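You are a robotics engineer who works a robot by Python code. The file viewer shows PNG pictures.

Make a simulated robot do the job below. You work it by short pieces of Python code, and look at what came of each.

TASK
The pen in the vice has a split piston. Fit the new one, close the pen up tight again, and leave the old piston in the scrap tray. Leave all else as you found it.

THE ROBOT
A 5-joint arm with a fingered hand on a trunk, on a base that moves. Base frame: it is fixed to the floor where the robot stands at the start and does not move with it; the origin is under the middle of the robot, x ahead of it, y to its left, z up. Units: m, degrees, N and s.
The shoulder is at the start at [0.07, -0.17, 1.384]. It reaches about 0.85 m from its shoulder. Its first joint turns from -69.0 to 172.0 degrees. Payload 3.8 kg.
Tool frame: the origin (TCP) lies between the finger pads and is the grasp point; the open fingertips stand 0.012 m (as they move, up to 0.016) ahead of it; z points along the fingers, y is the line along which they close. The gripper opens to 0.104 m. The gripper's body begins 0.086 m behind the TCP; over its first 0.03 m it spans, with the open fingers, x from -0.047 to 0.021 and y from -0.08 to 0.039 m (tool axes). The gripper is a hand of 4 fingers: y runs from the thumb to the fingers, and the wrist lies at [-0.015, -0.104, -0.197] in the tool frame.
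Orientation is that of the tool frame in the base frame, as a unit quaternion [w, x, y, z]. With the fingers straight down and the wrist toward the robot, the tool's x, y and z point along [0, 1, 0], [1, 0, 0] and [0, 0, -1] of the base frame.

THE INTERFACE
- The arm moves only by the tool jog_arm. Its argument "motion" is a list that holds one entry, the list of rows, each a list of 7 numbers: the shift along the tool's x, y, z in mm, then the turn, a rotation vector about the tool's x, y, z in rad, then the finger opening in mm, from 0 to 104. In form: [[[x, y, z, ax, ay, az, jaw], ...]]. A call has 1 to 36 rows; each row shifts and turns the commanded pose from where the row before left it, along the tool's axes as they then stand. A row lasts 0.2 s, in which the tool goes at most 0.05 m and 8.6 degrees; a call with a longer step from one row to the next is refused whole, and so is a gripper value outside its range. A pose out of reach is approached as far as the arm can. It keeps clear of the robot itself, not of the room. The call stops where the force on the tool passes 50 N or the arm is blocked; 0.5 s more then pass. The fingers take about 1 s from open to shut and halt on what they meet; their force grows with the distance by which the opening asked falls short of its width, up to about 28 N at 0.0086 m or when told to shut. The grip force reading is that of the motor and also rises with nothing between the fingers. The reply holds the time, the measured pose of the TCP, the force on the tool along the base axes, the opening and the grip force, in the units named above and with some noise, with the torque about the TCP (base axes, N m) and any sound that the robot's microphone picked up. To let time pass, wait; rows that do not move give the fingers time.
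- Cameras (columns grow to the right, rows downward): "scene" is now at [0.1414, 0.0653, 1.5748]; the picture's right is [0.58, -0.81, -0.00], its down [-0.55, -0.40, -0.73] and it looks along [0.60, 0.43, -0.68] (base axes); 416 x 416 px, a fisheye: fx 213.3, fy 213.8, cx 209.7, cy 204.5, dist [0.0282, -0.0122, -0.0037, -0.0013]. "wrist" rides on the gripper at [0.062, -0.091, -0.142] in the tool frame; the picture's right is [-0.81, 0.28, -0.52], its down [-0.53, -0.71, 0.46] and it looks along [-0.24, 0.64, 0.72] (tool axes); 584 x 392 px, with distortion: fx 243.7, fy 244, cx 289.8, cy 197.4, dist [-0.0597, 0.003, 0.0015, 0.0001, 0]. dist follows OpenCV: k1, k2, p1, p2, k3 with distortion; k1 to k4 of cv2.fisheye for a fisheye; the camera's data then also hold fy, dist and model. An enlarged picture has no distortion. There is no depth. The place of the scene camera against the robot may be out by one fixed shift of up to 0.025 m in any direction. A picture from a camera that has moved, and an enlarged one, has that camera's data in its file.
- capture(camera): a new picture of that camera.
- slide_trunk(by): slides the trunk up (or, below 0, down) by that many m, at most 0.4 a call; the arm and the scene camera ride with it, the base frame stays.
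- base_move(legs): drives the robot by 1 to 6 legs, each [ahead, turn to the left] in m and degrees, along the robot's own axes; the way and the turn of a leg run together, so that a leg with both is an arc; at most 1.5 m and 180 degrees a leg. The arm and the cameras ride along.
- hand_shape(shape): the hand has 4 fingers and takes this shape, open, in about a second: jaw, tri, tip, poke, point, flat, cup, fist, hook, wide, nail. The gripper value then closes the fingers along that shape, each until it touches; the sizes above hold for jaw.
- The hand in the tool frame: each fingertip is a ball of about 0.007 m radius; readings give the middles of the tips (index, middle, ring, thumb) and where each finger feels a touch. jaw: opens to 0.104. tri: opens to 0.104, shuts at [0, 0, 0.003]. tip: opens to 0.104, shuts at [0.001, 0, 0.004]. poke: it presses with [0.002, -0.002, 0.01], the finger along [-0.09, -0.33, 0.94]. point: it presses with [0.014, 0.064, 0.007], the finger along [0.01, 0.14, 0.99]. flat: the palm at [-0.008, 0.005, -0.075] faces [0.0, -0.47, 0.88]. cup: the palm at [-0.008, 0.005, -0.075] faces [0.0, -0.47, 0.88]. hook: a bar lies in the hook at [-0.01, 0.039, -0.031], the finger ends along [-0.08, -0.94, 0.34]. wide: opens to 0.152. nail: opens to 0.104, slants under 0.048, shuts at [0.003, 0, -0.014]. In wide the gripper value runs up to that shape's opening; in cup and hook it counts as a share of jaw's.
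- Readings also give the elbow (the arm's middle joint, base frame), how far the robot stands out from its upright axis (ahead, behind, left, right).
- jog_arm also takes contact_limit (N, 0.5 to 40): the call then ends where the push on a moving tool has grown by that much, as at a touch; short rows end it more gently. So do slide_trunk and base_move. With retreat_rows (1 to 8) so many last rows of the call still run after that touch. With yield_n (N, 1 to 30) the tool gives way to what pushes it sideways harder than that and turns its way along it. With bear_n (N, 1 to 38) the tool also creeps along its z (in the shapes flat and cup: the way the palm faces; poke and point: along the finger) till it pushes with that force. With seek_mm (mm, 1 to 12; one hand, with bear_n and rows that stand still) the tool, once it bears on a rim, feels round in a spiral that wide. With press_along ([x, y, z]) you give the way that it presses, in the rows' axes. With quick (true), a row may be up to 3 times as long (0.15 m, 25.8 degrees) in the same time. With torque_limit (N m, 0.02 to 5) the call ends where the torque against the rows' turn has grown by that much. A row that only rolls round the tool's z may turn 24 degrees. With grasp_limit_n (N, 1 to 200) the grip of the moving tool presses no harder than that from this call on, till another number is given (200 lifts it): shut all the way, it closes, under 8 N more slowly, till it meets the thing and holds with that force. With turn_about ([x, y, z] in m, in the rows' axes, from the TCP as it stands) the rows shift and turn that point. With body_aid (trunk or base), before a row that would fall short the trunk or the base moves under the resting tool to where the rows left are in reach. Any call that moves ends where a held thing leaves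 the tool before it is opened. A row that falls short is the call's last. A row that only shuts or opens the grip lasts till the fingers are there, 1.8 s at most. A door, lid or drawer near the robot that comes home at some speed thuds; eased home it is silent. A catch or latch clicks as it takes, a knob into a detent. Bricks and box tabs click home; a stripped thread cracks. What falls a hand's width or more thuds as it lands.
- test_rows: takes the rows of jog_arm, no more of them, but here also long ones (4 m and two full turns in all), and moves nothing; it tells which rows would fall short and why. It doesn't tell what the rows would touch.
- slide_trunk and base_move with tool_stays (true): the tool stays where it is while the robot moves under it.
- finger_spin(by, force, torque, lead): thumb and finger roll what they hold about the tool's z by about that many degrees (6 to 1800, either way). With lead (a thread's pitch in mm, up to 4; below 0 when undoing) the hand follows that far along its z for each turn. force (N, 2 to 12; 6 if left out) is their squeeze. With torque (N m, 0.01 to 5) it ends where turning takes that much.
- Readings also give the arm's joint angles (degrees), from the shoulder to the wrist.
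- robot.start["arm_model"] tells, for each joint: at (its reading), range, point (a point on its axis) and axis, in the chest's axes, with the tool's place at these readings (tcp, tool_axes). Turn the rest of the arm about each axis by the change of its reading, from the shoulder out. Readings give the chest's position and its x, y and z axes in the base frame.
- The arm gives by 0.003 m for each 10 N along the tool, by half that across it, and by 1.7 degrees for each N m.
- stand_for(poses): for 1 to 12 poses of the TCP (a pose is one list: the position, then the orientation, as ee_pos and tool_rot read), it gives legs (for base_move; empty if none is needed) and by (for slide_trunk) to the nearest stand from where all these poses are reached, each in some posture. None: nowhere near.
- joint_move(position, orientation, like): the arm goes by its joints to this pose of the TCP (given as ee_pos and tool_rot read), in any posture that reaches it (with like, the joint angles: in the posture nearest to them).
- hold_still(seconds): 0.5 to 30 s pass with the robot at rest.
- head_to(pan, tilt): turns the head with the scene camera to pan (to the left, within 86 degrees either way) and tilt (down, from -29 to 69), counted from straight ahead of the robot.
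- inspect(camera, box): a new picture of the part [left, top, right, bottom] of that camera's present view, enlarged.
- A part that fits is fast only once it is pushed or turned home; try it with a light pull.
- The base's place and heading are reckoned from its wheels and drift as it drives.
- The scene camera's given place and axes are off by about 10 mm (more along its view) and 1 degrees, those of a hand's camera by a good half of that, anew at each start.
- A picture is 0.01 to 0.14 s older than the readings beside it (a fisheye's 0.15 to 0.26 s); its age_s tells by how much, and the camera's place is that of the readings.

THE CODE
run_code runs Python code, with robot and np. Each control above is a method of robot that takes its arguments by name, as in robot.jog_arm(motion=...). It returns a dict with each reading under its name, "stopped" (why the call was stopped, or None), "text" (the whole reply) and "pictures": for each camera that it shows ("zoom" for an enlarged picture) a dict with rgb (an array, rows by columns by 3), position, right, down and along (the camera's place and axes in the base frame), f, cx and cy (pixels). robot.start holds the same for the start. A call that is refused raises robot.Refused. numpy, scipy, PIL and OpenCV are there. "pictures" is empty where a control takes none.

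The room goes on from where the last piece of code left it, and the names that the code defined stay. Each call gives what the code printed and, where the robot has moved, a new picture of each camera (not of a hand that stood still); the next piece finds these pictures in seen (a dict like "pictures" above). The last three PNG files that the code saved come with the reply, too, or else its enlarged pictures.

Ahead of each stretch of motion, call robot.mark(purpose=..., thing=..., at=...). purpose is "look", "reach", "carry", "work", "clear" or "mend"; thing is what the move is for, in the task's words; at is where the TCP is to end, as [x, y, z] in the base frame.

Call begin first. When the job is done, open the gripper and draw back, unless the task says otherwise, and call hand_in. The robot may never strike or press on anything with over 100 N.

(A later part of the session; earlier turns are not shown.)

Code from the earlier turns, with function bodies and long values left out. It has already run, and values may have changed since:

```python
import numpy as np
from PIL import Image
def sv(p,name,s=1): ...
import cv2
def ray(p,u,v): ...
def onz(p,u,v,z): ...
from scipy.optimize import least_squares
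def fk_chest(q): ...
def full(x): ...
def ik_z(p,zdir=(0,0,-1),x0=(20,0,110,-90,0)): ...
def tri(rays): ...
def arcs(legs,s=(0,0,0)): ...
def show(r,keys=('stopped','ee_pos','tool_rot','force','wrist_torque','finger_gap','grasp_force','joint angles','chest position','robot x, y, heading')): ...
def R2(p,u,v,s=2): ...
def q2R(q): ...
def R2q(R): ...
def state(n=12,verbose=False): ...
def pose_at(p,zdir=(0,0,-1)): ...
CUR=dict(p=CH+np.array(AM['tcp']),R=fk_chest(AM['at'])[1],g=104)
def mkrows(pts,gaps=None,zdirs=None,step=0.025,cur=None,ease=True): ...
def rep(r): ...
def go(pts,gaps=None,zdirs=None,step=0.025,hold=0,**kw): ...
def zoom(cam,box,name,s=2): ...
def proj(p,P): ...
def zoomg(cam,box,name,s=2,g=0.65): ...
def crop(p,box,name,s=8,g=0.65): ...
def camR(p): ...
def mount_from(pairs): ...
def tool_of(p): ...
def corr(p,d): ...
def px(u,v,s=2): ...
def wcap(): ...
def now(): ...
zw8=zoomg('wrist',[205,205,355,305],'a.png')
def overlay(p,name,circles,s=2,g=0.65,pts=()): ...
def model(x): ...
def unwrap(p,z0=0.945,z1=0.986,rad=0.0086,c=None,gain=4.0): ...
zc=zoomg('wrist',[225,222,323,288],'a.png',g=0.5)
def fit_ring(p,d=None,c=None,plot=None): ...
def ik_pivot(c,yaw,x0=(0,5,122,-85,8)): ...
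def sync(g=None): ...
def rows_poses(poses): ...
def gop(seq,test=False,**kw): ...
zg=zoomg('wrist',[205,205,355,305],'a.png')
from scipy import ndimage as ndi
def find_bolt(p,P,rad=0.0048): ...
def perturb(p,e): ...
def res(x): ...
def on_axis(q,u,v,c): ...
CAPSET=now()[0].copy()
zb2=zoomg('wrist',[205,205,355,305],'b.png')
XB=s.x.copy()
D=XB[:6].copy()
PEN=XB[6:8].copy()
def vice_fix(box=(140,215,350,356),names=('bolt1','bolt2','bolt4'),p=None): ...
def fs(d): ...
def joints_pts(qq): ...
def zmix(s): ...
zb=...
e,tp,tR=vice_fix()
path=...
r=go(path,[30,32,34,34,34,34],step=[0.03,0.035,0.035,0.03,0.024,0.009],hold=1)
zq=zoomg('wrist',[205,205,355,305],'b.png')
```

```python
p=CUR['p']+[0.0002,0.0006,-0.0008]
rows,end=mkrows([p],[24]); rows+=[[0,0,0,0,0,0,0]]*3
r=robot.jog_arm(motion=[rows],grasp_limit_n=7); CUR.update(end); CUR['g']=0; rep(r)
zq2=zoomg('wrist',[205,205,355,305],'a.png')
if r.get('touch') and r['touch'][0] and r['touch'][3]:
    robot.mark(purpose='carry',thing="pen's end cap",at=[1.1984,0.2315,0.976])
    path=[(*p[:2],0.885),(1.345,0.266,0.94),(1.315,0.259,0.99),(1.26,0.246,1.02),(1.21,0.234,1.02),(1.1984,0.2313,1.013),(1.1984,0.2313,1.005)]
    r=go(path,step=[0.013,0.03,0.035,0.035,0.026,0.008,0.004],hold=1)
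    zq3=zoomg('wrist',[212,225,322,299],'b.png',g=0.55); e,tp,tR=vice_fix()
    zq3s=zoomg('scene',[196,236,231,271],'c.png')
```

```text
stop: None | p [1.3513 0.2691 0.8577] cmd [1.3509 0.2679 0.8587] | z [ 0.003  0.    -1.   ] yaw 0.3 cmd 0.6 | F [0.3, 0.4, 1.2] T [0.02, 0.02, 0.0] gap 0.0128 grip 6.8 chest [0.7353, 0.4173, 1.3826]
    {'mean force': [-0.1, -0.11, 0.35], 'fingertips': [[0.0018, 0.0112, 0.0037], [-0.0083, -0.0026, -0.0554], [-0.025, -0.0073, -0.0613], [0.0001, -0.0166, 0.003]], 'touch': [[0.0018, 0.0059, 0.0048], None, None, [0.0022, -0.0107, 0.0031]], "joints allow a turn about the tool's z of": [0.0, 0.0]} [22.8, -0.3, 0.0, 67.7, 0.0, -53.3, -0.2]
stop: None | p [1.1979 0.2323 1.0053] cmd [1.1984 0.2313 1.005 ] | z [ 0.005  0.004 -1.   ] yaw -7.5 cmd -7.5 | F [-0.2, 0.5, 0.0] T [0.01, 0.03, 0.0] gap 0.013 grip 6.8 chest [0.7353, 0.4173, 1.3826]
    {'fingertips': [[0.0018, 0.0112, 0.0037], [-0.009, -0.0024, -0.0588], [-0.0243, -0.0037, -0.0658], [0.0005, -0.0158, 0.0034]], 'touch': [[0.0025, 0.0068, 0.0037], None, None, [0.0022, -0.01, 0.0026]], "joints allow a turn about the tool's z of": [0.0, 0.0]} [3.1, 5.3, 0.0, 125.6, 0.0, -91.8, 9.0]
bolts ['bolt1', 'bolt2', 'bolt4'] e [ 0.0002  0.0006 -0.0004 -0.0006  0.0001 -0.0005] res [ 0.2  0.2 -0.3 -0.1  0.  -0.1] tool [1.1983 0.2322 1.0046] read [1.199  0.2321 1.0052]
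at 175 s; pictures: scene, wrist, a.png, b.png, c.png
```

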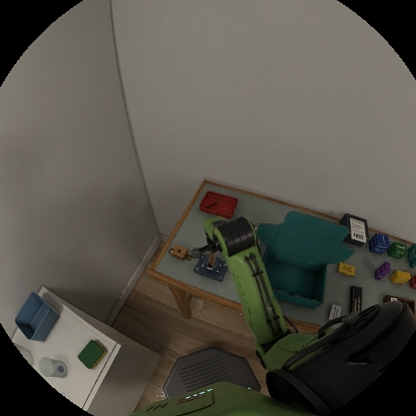

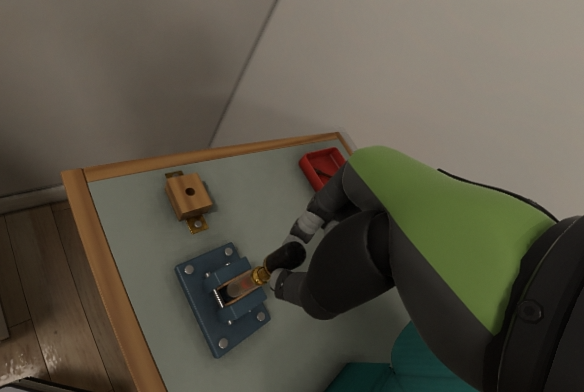

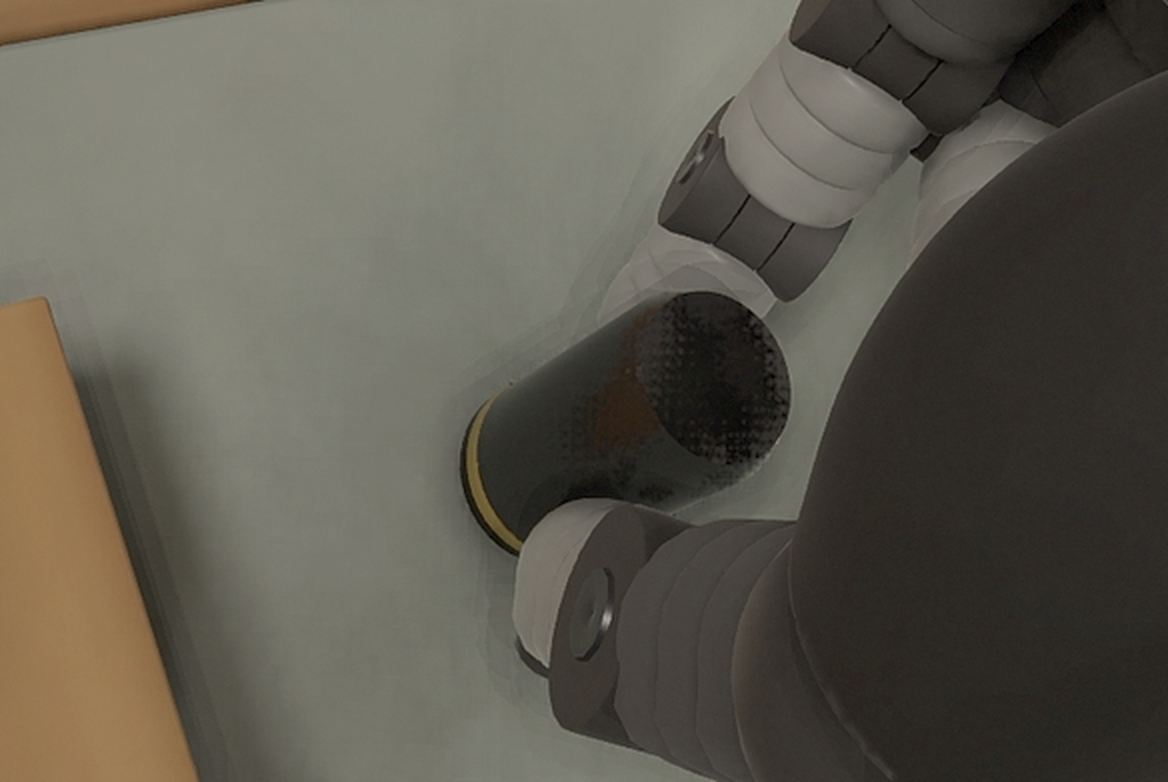

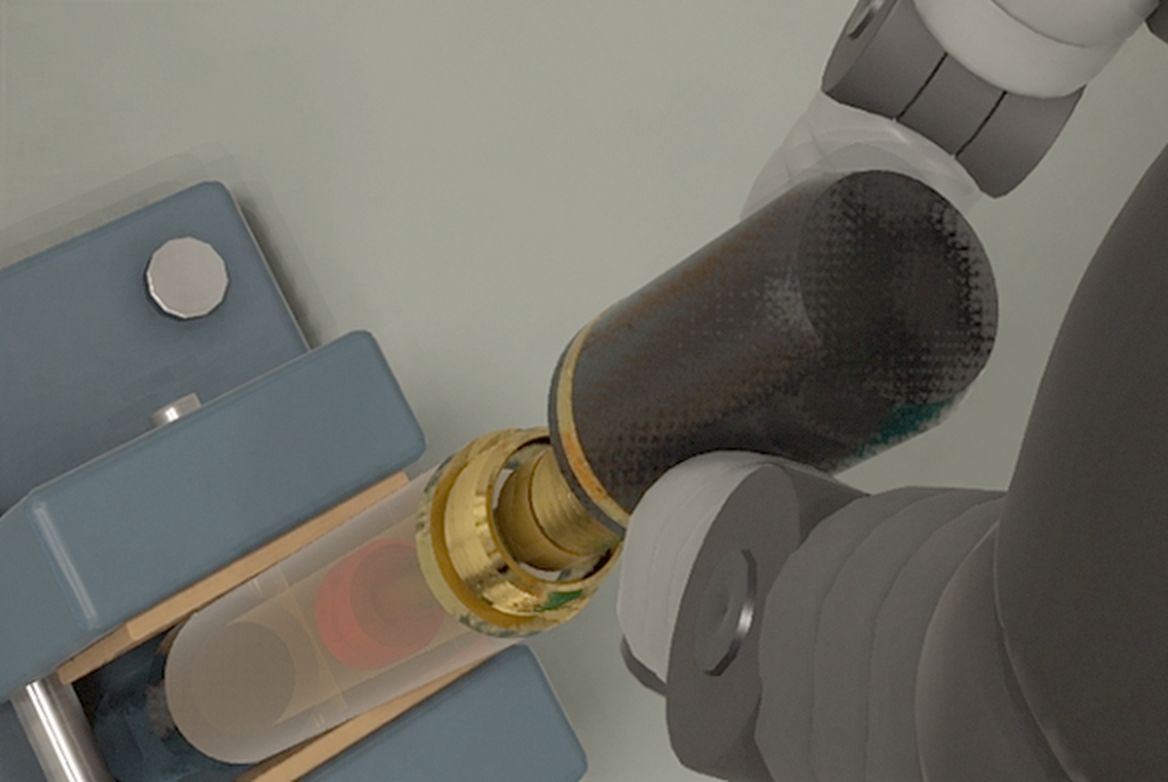

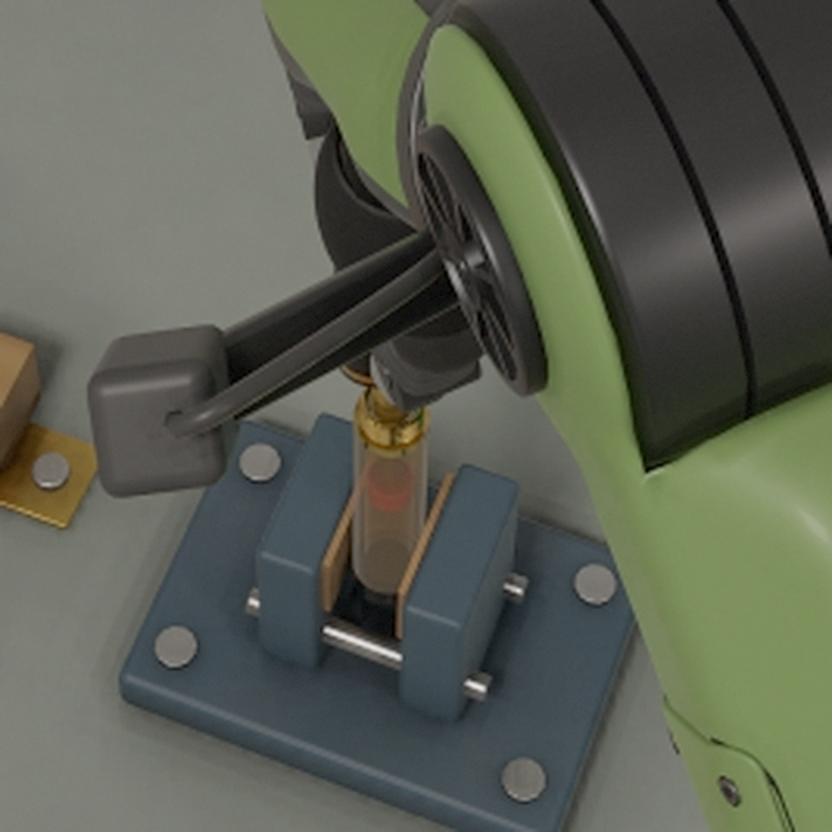

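```python
def ring_pts(p,c,z,e=np.zeros(6),rad=0.0087,span=(-60,45),dz=0.0035):
    """image points on the middle of the cap's gold ring, searched about a guess"""
    q=corr(perturb(p,e),D); a0=np.arctan2(*(q['position'][:2]-c)[::-1]); out=[]
    for A in a0+np.radians(np.linspace(*span,22)):
        Z=np.linspace(z-dz,z+dz,141); P=np.c_[np.full(141,c[0]+rad*np.cos(A)),np.full(141,c[1]+rad*np.sin(A)),Z]
        U=np.array([proj(q,x) for x in P]).astype('float32')
        im=cv2.remap(np.asarray(p['rgb']).astype('float32'),U[None,:,0],U[None,:,1],cv2.INTER_CUBIC)[0]
        y=(im[:,0]+im[:,1])/2-im[:,2]
        if y.max()<20: continue
        m=y>0.5*y.max(); lab,n=ndi.label(m); idx=np.where(lab==n)[0]
        if idx[0]==0 or idx[-1]==140: continue
        out.append(U[idx].mean(0))
    return q,np.array(out)
def ring_fit(q,U,z,rad=None,c0=None):
    P=np.array([onz(q,*u,z)[:2] for u in U])
    f=(lambda x: np.linalg.norm(P-x[:2],axis=1)-(rad if rad else x[2]))
    s=least_squares(f,np.r_[c0,0.0087] if rad is None else c0,loss='soft_l1',f_scale=0.0001,x_scale=0.001); return s.x,np.std(s.fun),len(P)
# cap standing on the desk, before and after the new grip, in tool axes
for nm,p_ in (('set down',zb),('new grip',zq2)):
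    t_,R_=tool_of(p_); c0=(t_+R_@np.array([0.0005,0,0.016] if nm=='set down' else [0.002,-0.0015,0.016]))
    q,U=ring_pts(p_,c0[:2],c0[2]); x,sd,n=ring_fit(q,U,t_[2]-0.0153,0.0087,c0[:2]); print(nm,R_.T@(np.r_[x,t_[2]-0.0153]-t_),sd,n,ring_fit(q,U,t_[2]-0.0153,None,c0[:2]))
c0=tp+tR@np.array([0.002,-0.0015,0.0153])
q,U=ring_pts(zq3,c0[:2],c0[2],e)
for dz in (0.0145,0.0153,0.016): x,sd,n=ring_fit(q,U,tp[2]-dz,0.0087,c0[:2]); print(dz,x-PEN,sd,n)
overlay(perturb(zq3,e),'a.png',[((*x,tp[2]-0.016),0.0087),((*PEN,0.9603),0.0056),((*PEN,tp[2]-0.016),0.0087)],g=0.55)
```

```text
Traceback (most recent call last):
  File "code67", line 22, in <module>
    q,U=ring_pts(p_,c0[:2],c0[2]); x,sd,n=ring_fit(q,U,t_[2]-0.0153,0.0087,c0[:2]); print(nm,R_.T@(np.r_[x,t_[2]-0.0153]-t_),sd,n,ring_fit(q,U,t_[2]-0.0153,None,c0[:2]))
                                          ~~~~~~~~^^^^^^^^^^^^^^^^^^^^^^^^^^^^^^^^
  File "code67", line 18, in ring_fit
    s=least_squares(f,np.r_[c0,0.0087] if rad is None else c0,loss='soft_l1',f_scale=0.0001,x_scale=0.001); return s.x,np.std(s.fun),len(P)
  File "code67", line 17, in <lambda>
    f=(lambda x: np.linalg.norm(P-x[:2],axis=1)-(rad if rad else x[2]))
                                ~^~~~~~
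ValueError: operands could not be broadcast together with shapes (0,) (2,)
at 175 s; pictures: none, as the robot has not moved
```

```python
def ring_pts(p,c,z,e=np.zeros(6),rad=0.0087,span=(-65,40),dz=0.005):
    q=corr(perturb(p,e),D); a0=np.arctan2(*(q['position'][:2]-c)[::-1]); out=[]
    for A in a0+np.radians(np.linspace(*span,22)):
        Z=np.linspace(z-dz,z+dz,201); P=np.c_[np.full(201,c[0]+rad*np.cos(A)),np.full(201,c[1]+rad*np.sin(A)),Z]
        U=np.array([proj(q,x) for x in P]).astype('float32')
        im=cv2.remap(np.asarray(p['rgb']).astype('float32'),np.ascontiguousarray(U[None,:,0]),np.ascontiguousarray(U[None,:,1]),cv2.INTER_CUBIC)[0]
        y=(im[:,0]+im[:,1])/2-im[:,2]
        if y.max()<14: continue
        m=y>max(12,0.4*y.max()); lab,n=ndi.label(m); idx=np.where(lab==n)[0]
        if idx[0]==0 or idx[-1]==200: continue
        out.append(U[idx].mean(0))
    return q,np.array(out)
for nm,p_ in (('set down',zb),('new grip',zq2)):
    t_,R_=tool_of(p_); c0=(t_+R_@np.array([0.0005,0,0.016] if nm=='set down' else [0.002,-0.0015,0.016]))
    q,U=ring_pts(p_,c0[:2],c0[2]); print(len(U), U[::5]*2)
    if len(U)>5:
        x,sd,n=ring_fit(q,U,t_[2]-0.0153,0.0087,c0[:2]); print(nm,R_.T@(np.r_[x,t_[2]-0.0153]-t_),sd,n,ring_fit(q,U,t_[2]-0.0153,None,c0[:2]))
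c0=tp+tR@np.array([0.002,-0.0015,0.0153])
q,U=ring_pts(zq3,c0[:2],c0[2],e); print(len(U),U[::5]*2)
for dz in (0.0145,0.0153,0.016): x,sd,n=ring_fit(q,U,tp[2]-dz,0.0087,c0[:2]); print(dz,x-PEN,sd,n)
overlay(perturb(zq3,e),'a.png',[((*x,tp[2]-0.016),0.0087),((*PEN,0.9603),0.0056),((*PEN,tp[2]-0.016),0.0087)],g=0.55)
```

```text
0 []
19 [[476.2654 425.7394]
 [471.3642 457.3584]
 [479.0817 494.8023]
 [500.4323 529.2344]]
new grip [ 0.0033 -0.0018  0.0153] 0.00040282366039174884 19 (array([1.3495, 0.2712, 0.0084]), np.float64(0.0003753559108076127), 19)
14 [[563.9949 412.0936]
 [576.7336 461.4669]
 [609.4871 506.1277]]
0.0145 [-0.0014  0.0045] 0.0004170751032033273 14
0.0153 [-0.0011  0.0041] 0.00041559568858261865 14
0.016 [-0.0008  0.0039] 0.00041426015417751516 14
at 175 s; pictures: a.png
```

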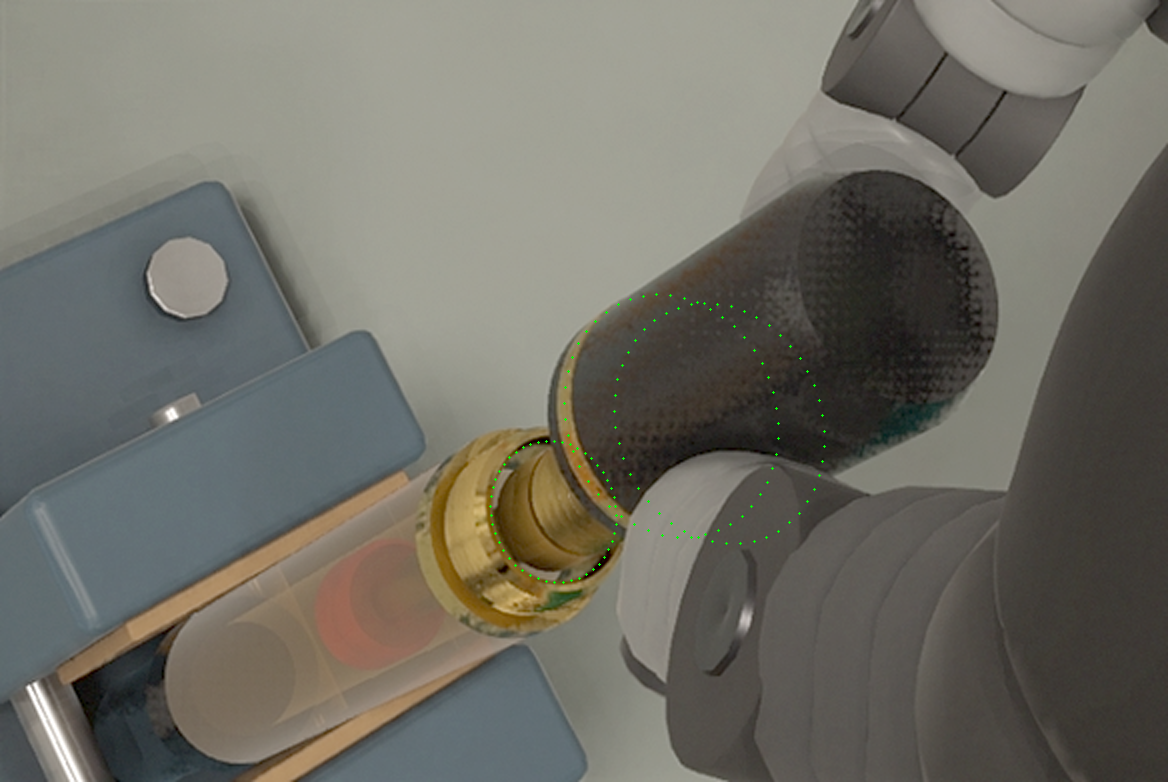

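```python
robot.mark(purpose='work',thing="pen's end cap",at=[1.1994,0.2288,0.975])
p=CUR['p']+[0.0011,-0.0034,-0.003]
r=go([p,p+[0,0,-0.0195]],step=[0.003,0.004],hold=1,contact_limit=2.5)
zq4=zoomg('wrist',[212,225,322,299],'a.png',g=0.55); e,tp,tR=vice_fix()
c0=tp+tR@np.array([0.003,-0.0018,0.0153])
q,U=ring_pts(zq4,c0[:2],c0[2],e,dz=0.003); print(len(U),U[::5]*2)
for dz in (0.0145,0.0153,0.016): x,sd,n=ring_fit(q,U,tp[2]-dz,0.0087,c0[:2]); print(dz,x-PEN,sd,n)
zq4s=zoomg('scene',[196,236,231,271],'c.png')
```

```text
stop: None | p [1.2005 0.2279 0.982 ] cmd [1.1995 0.2279 0.9825] | z [ 0.002  0.007 -1.   ] yaw -8.2 cmd -7.8 | F [-0.9, 0.2, -1.3] T [-0.02, 0.04, -0.01] gap 0.013 grip 6.7 chest [0.7354, 0.4173, 1.3826]
    {'fingertips': [[0.0018, 0.0112, 0.0037], [-0.009, -0.0024, -0.0588], [-0.0243, -0.0037, -0.0658], [0.0005, -0.0158, 0.0034]], 'touch': [[0.0024, 0.0077, 0.0035], None, None, [0.0025, -0.0097, 0.0031]], "joints allow a turn about the tool's z of": [0.0, 0.0]} [1.3, 5.7, 0.0, 122.4, 0.0, -86.8, 10.0]
bolts ['bolt1', 'bolt2', 'bolt4'] e [ 0.0002  0.0003 -0.0005 -0.0006  0.0002 -0.0003] res [ 0.   0.2 -0.3 -0.   0.2 -0.1] tool [1.2002 0.2289 0.982 ] read [1.2008 0.2287 0.9823]
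15 [[563.5243 393.4614]
 [570.405  444.2101]
 [596.1976 492.9076]]
0.0145 [0.0006 0.0012] 0.00015261092771880989 15
0.0153 [0.0009 0.0009] 0.00015140614704968767 15
0.016 [0.0011 0.0006] 0.00015035852905513587 15
at 177 s; pictures: scene, wrist, a.png, c.png
```

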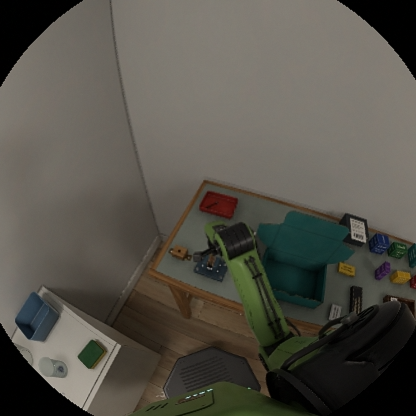

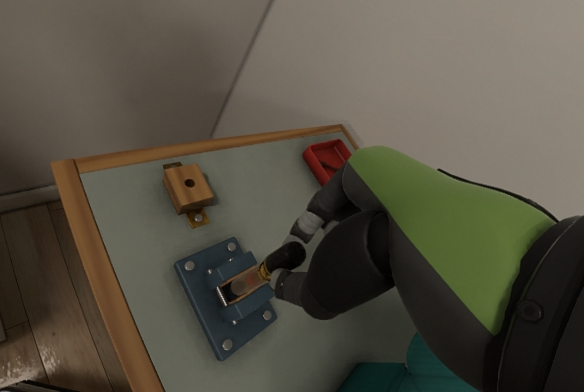

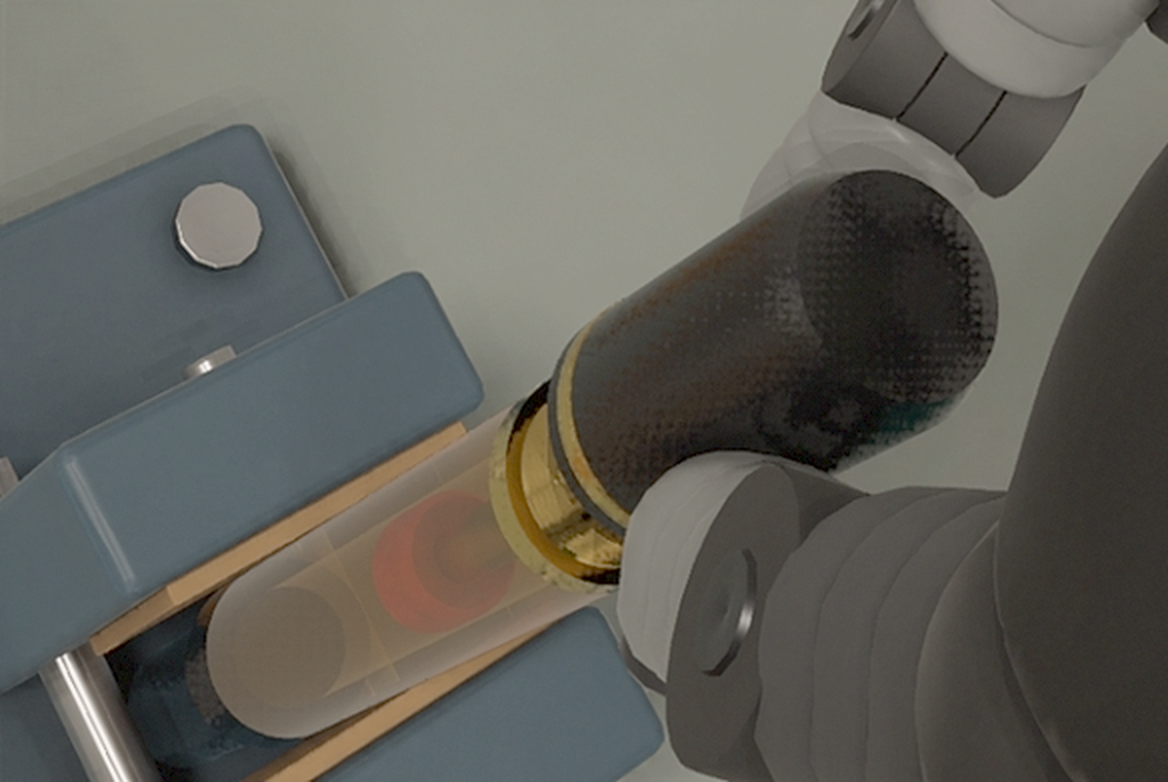

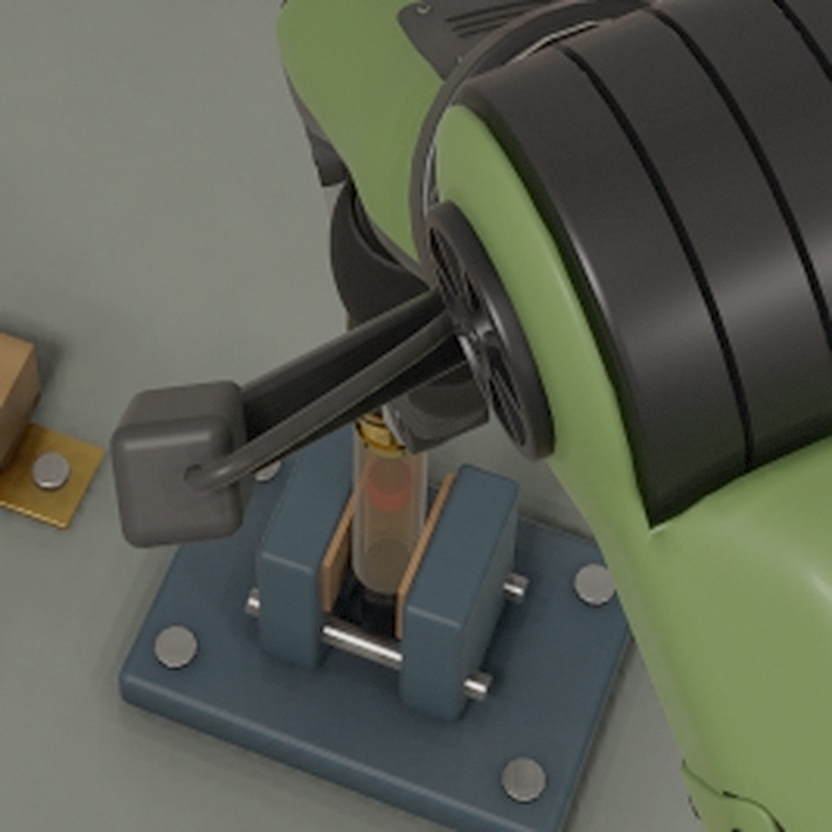

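```python
p=CUR['p']+[-0.0008,-0.0007,-0.0015]
r=go([p,p+[0,0,-0.009]],step=[0.002,0.0012],contact_limit=2.5)
zq5=zoomg('wrist',[205,205,355,305],'a.png'); e,tp,tR=vice_fix()
def unwrap2(p,e=np.zeros(6),z0=0.945,z1=0.975,rad=0.0086,gain=2.5):
    q=corr(perturb(p,e),D); c=PEN
    a0=np.arctan2(*(q['position'][:2]-c)[::-1])
    A=a0+np.radians(np.linspace(-85,85,340)); Z=np.linspace(z1,z0,600)
    P=np.stack([c[0]+rad*np.cos(A)[None]+0*Z[:,None],c[1]+rad*np.sin(A)[None]+0*Z[:,None],Z[:,None]+0*A[None]],-1)-q['position']
    u=q['cx']+q['f']*(P@q['right'])/(P@q['along']); v=q['cy']+q['f']*(P@q['down'])/(P@q['along'])
    im=cv2.remap(np.asarray(p['rgb']).astype('float32'),u.astype('float32'),v.astype('float32'),cv2.INTER_CUBIC)
    return np.clip(im*gain,0,255).astype('uint8')
def e1(p): 
    pts,_,_=model(XB); ob=find_bolt(p,pts['bolt4'])[0]
    return least_squares(lambda e:np.r_[(proj(corr(perturb(p,e),D),pts['bolt4'])-ob)/0.3,e[:3]/0.002,e[3:]/0.001],np.zeros(6),x_scale=0.001).x
Image.fromarray(np.hstack([unwrap2(p_,e1(p_)) for p_ in (zw8,zg,zq5)])).save('b.png')
```

```text
stop: stopped in row 9: the force on the tool changed by as much as was asked; the commanded pose now lies on the row's line, as far along as the tool got | p [1.1996 0.2278 0.9737] cmd [1.1996 0.2278 0.9737] | z [ 0.006  0.005 -1.   ] yaw -8.2 cmd -8.2 | F [1.7, -1.0, -0.4] T [-0.02, -0.02, -0.04] gap 0.0128 grip 6.5 chest [0.7358, 0.4171, 1.3826]
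    {'fingertips': [[0.0007, 0.0113, 0.005], [-0.009, -0.0024, -0.0588], [-0.0243, -0.0037, -0.0658], [0.0007, -0.015, 0.0018]], 'touch': [[0.002, 0.0067, 0.0036], None, None, [0.0014, -0.0085, 0.0016]], "joints allow a turn about the tool's z of": [0.0, 0.0], 'stopped in row 9': "the force on the tool changed by as much as was asked; the commanded pose now lies on the row's line, as far along as the tool got"} [0.4, 5.9, 0.0, 121.8, 0.0, -85.3, 10.2]
bolts ['bolt1', 'bolt2', 'bolt4'] e [-0.0001 -0.0003  0.0004  0.0003 -0.      0.    ] res [-0.   0.2  0.  -0.1  0.  -0.1] tool [1.199  0.2273 0.9749] read [1.1987 0.2273 0.9749]
at 180 s; pictures: scene, wrist, a.png, b.png
```

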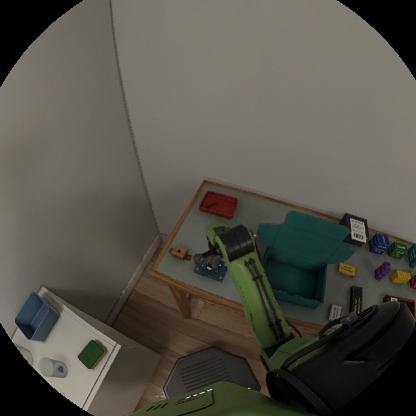

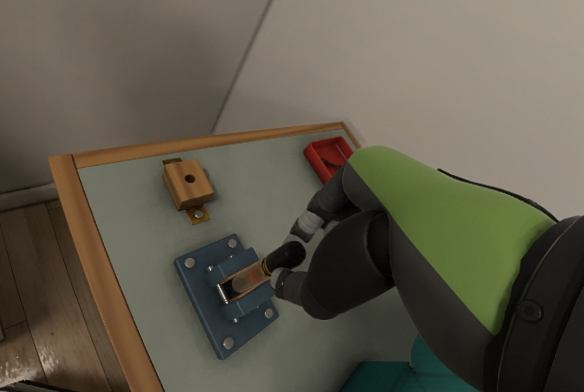

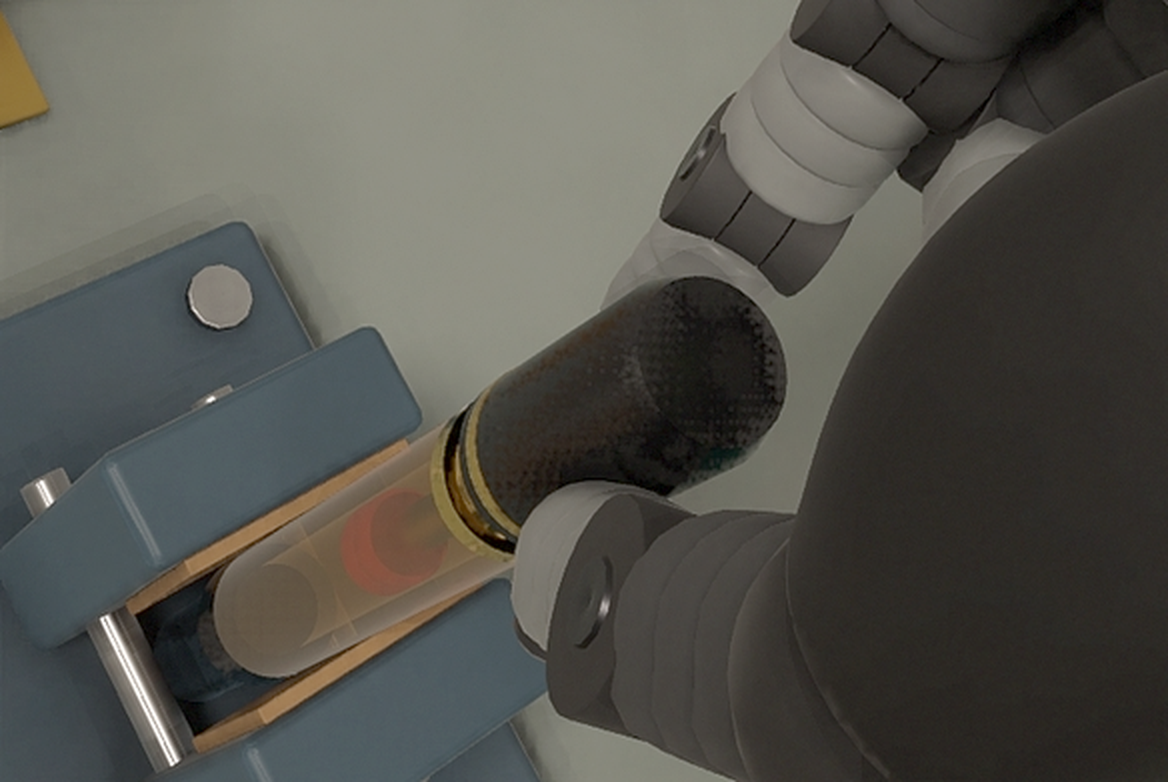

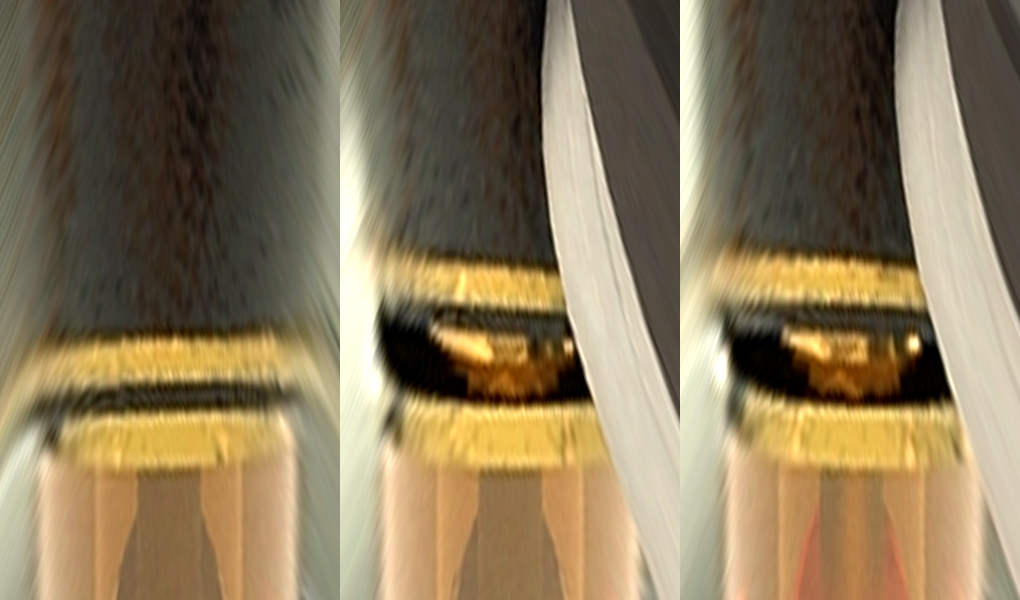

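```python
CUR['p']=tp.copy(); CUR['R']=pose_at(tp)
r=go([tp,(1.1978,0.2312,0.975)],[24,24],step=0.002,hold=1)
e,tp,tR=vice_fix()
r=robot.finger_spin(by=600,force=5); rep(r); print(r['clock'])
zq6=zoomg('wrist',[205,205,355,305],'a.png')
Image.fromarray(np.hstack([unwrap2(p_,e1(p_)) for p_ in (zw8,zq5,zq6)])).save('b.png')
```

```text
stop: None | p [1.1977 0.2323 0.9747] cmd [1.1978 0.2312 0.975 ] | z [ 0.006  0.005 -1.   ] yaw -7.2 cmd -7.0 | F [-0.8, 0.3, -0.1] T [-0.03, -0.02, -0.01] gap 0.0233 grip 0.1 chest [0.7353, 0.4174, 1.3826]
    {'fingertips': [[0.0001, 0.0186, 0.0034], [-0.0093, -0.0031, -0.0484], [-0.0248, -0.0068, -0.0556], [0.0001, -0.021, 0.0031]], "joints allow a turn about the tool's z of": [0.0, 0.0]} [0.3, 5.1, 0.0, 121.9, 0.0, -85.3, 9.0]
bolts ['bolt1', 'bolt2', 'bolt4'] e [ 0.0003 -0.0001 -0.0002  0.0003  0.0003 -0.0007] res [-0.  -0.  -0.1 -0.2  0.1  0.3] tool [1.1977 0.2319 0.9751] read [1.1973 0.2316 0.9757]
stop: None | p [1.1975 0.2323 0.9746] cmd [1.1978 0.2312 0.975 ] | z [ 0.006  0.005 -1.   ] yaw -7.2 cmd -7.0 | F [-0.3, 0.2, 0.2] T [0.01, -0.01, 0.02] gap 0.0195 grip 0.1 chest [0.7353, 0.4173, 1.3826]
    {'mean force': [1.73, 0.12, 0.24], 'fingertips': [[0.0005, 0.0186, 0.0047], [-0.0076, -0.0025, -0.0503], [-0.0244, -0.0067, -0.0568], [0.0011, -0.02, 0.003]], 'fingers rolled': 559.0, 'strokes': 12} [0.3, 5.1, 0.0, 121.9, 0.0, -85.3, 9.0]
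208.4
at 208 s; pictures: scene, wrist, a.png, b.png
```

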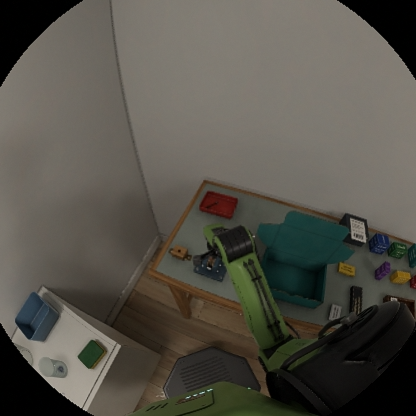

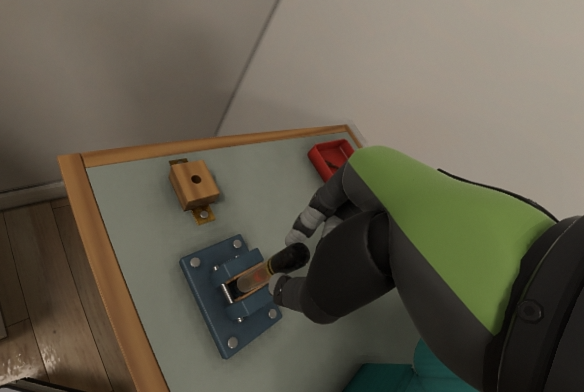

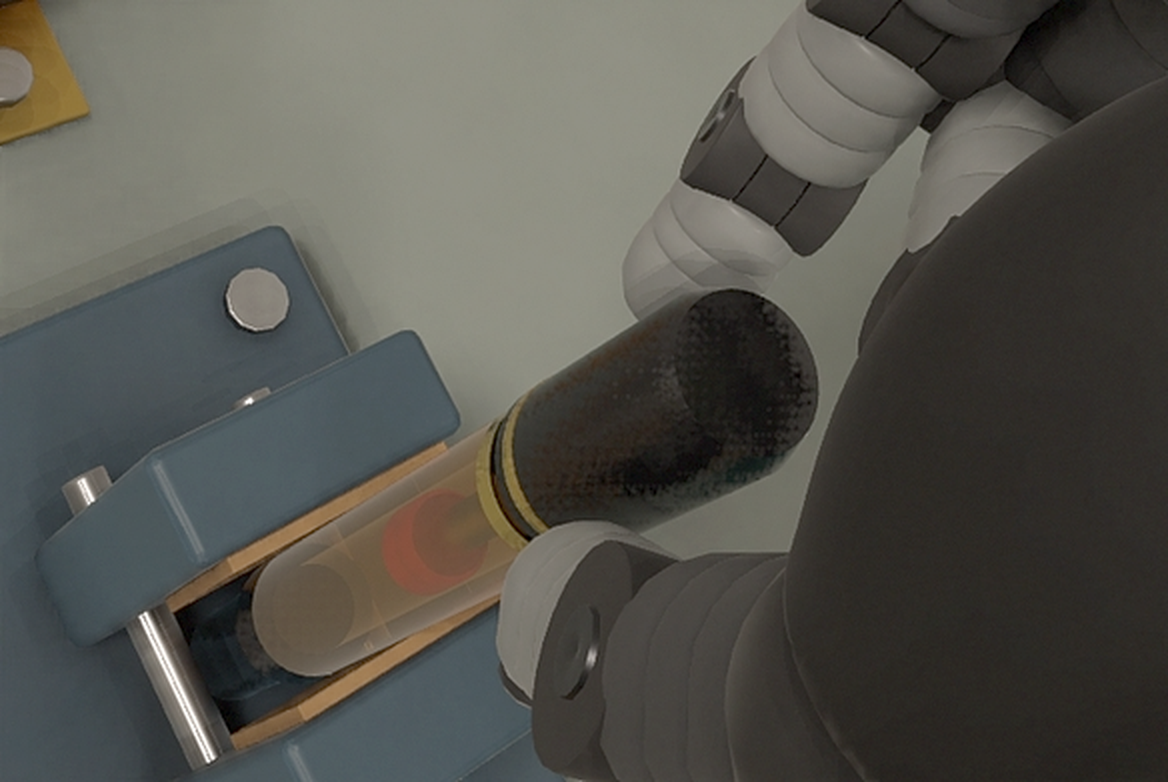

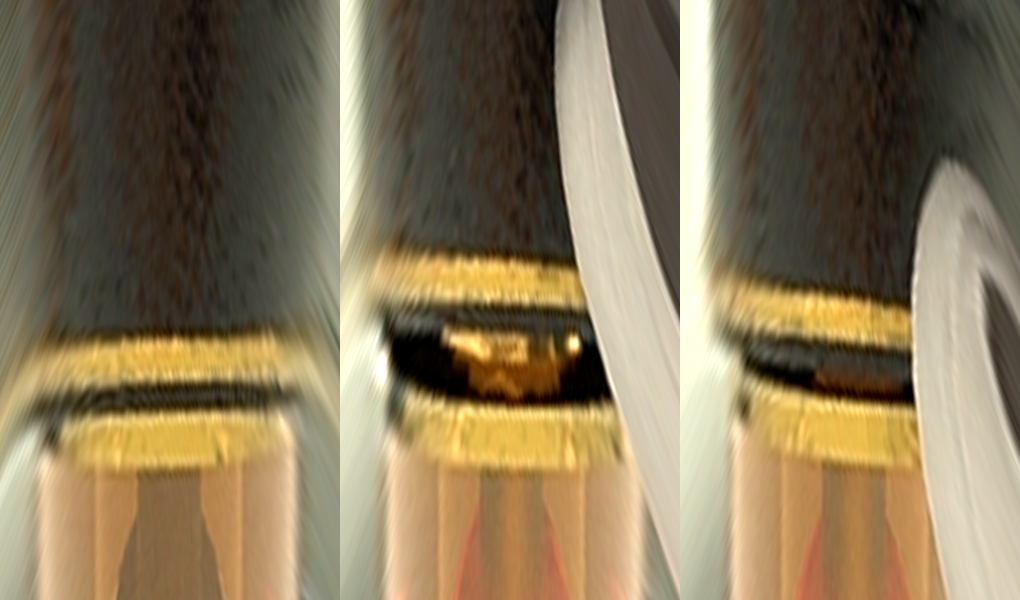

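```python
zq7=zoomg('wrist',[225,222,323,288],'a.png',g=0.5); e,tp,tR=vice_fix()
overlay(perturb(zq7,e),'b.png',[((*PEN,0.9862),0.0083),((*PEN,0.9565),0.0087),((*PEN,0.951),0.0087),((*PEN,0.895),0.008)],g=0.5)
overlay(perturb(zc,e1(zc)),'c.png',[((*PEN,0.9847),0.0083),((*PEN,0.955),0.0087),((*PEN,0.951),0.0087),((*PEN,0.895),0.008)],g=0.5)
```

```text
bolts ['bolt1', 'bolt2', 'bolt4'] e [ 0.0003 -0.0001  0.      0.0004  0.0003 -0.0007] res [ 0.   0.  -0.  -0.2 -0.1  0.2] tool [1.1975 0.2318 0.9749] read [1.1971 0.2315 0.9756]
at 208 s; pictures: a.png, b.png, c.png
```

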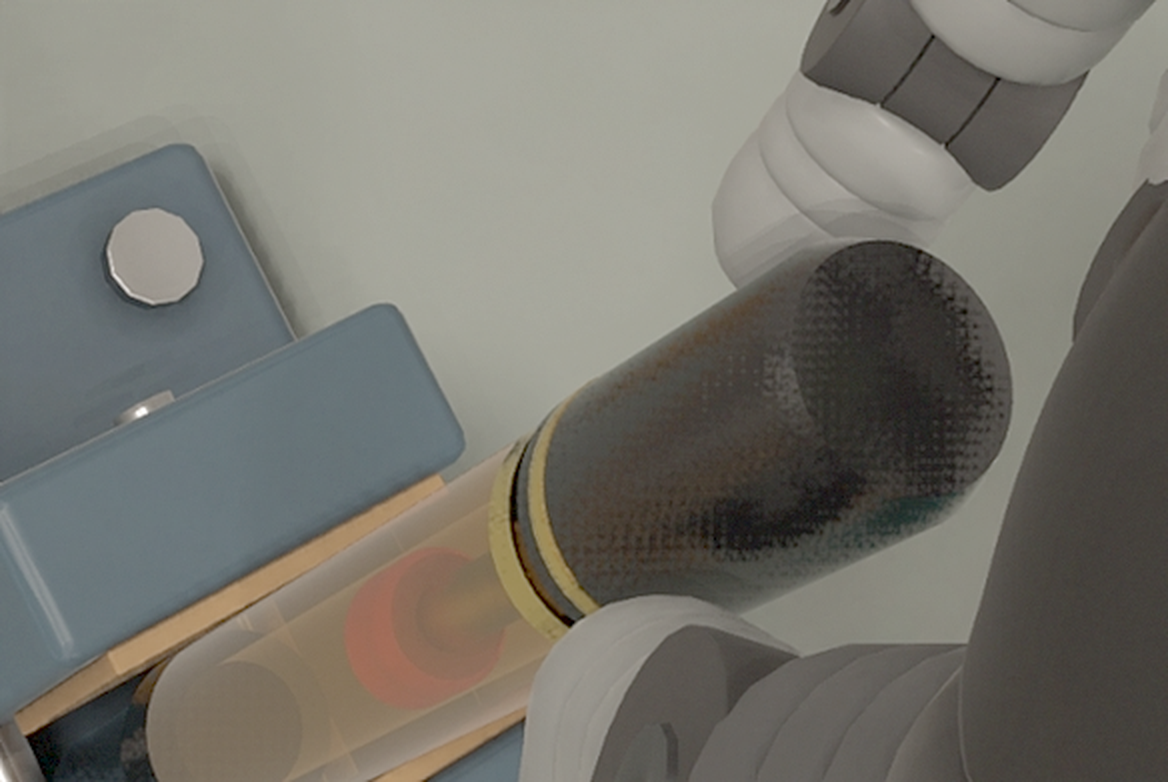

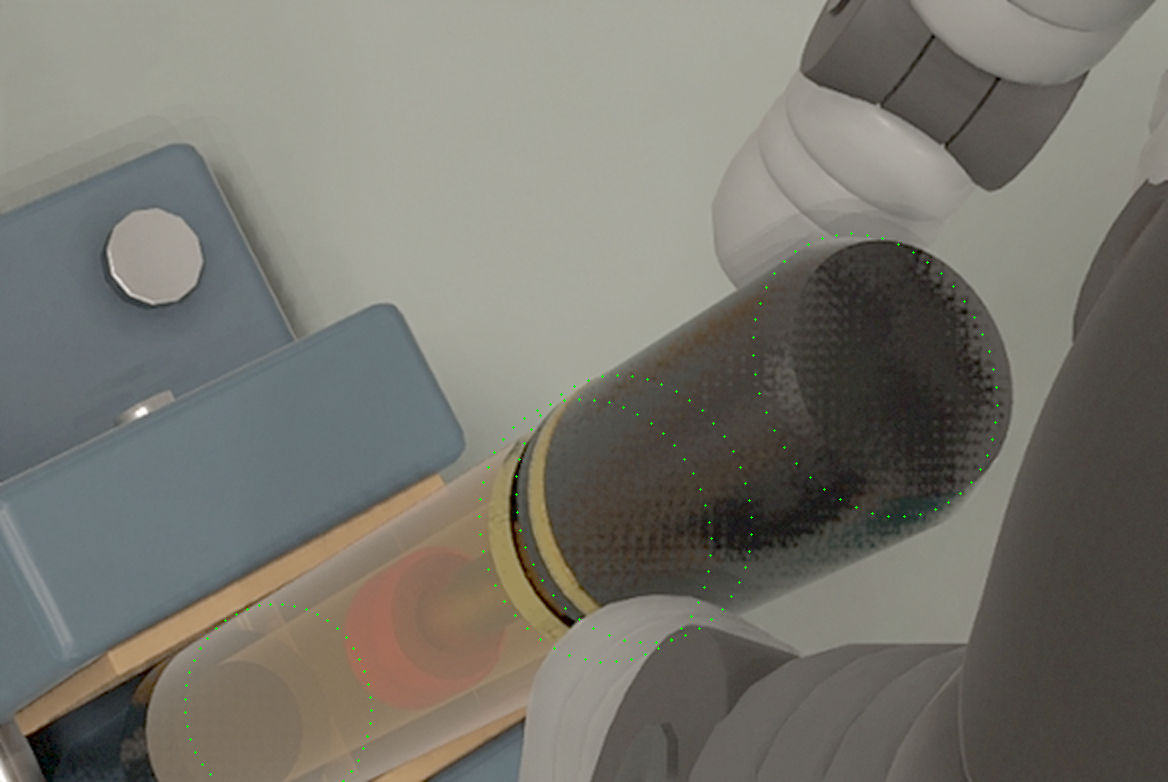

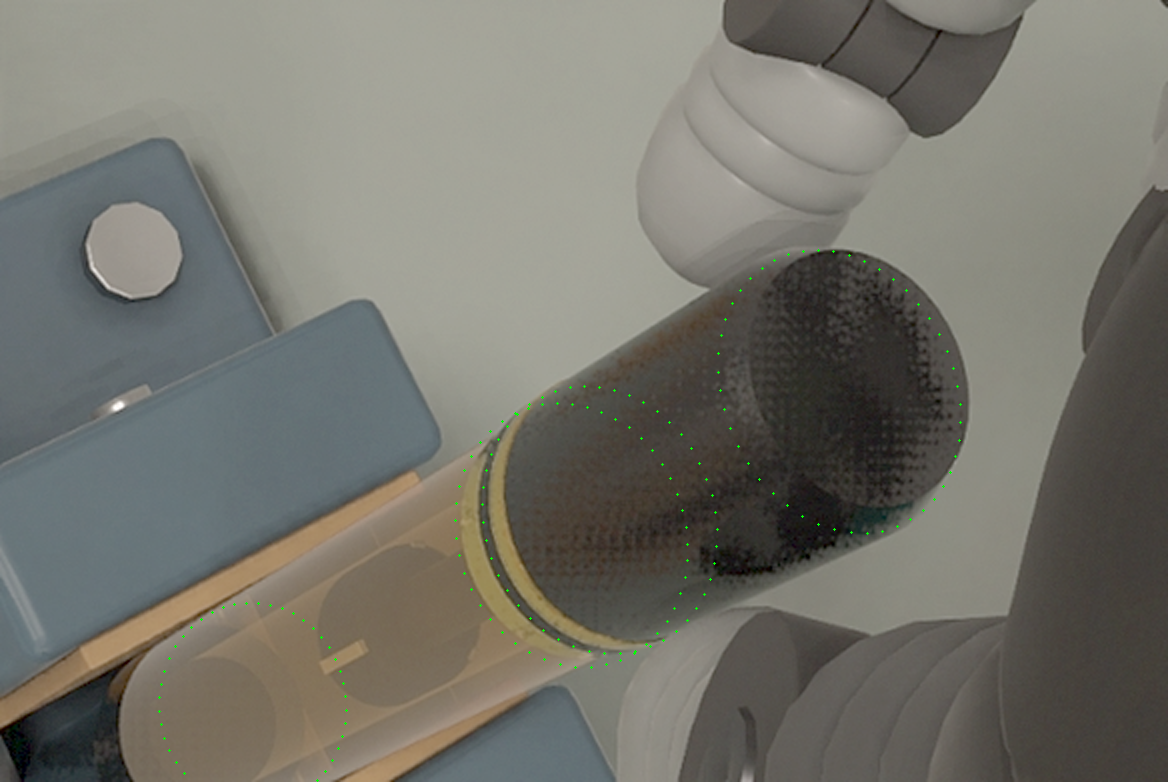

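```python
r=robot.finger_spin(by=700,force=9); rep(r); print(r['clock'])
zq8=zoomg('wrist',[205,205,355,305],'a.png'); e,tp,tR=vice_fix()
Image.fromarray(np.hstack([unwrap2(p_,e1(p_)) for p_ in (zw8,zq6,zq8)])).save('b.png')
print(fit_ring(zw8),fit_ring(zq8))
```

```text
stop: it turns too hard, or the strokes slip, at about 0.15 N m | p [1.1975 0.2321 0.9747] cmd [1.1978 0.2312 0.975 ] | z [ 0.006  0.005 -1.   ] yaw -7.2 cmd -7.0 | F [0.2, -0.5, -0.3] T [0.02, -0.02, 0.0] gap 0.021 grip 0.0 chest [0.7352, 0.4175, 1.3826]
    {'mean force': [0.01, -0.05, 0.04], 'fingertips': [[-0.0004, 0.0192, 0.0035], [-0.0088, -0.0028, -0.0508], [-0.0244, -0.0061, -0.0587], [-0.0002, -0.0185, 0.0027]], 'fingers rolled': 485.0, 'strokes': 11} [0.3, 5.2, 0.0, 121.9, 0.0, -85.3, 9.1]
233.1
bolts ['bolt1', 'bolt2', 'bolt4'] e [ 0.0003 -0.0003 -0.0003  0.0004  0.0002 -0.0007] res [ 0.1  0.2 -0.2 -0.2  0.   0. ] tool [1.1974 0.2317 0.9751] read [1.197  0.2314 0.9758]
(array([957.37, 955.14, 953.69]), 3.68) (array([959.59, 957.41, 955.93]), 3.65)
at 233 s; pictures: scene, wrist, a.png, b.png
```

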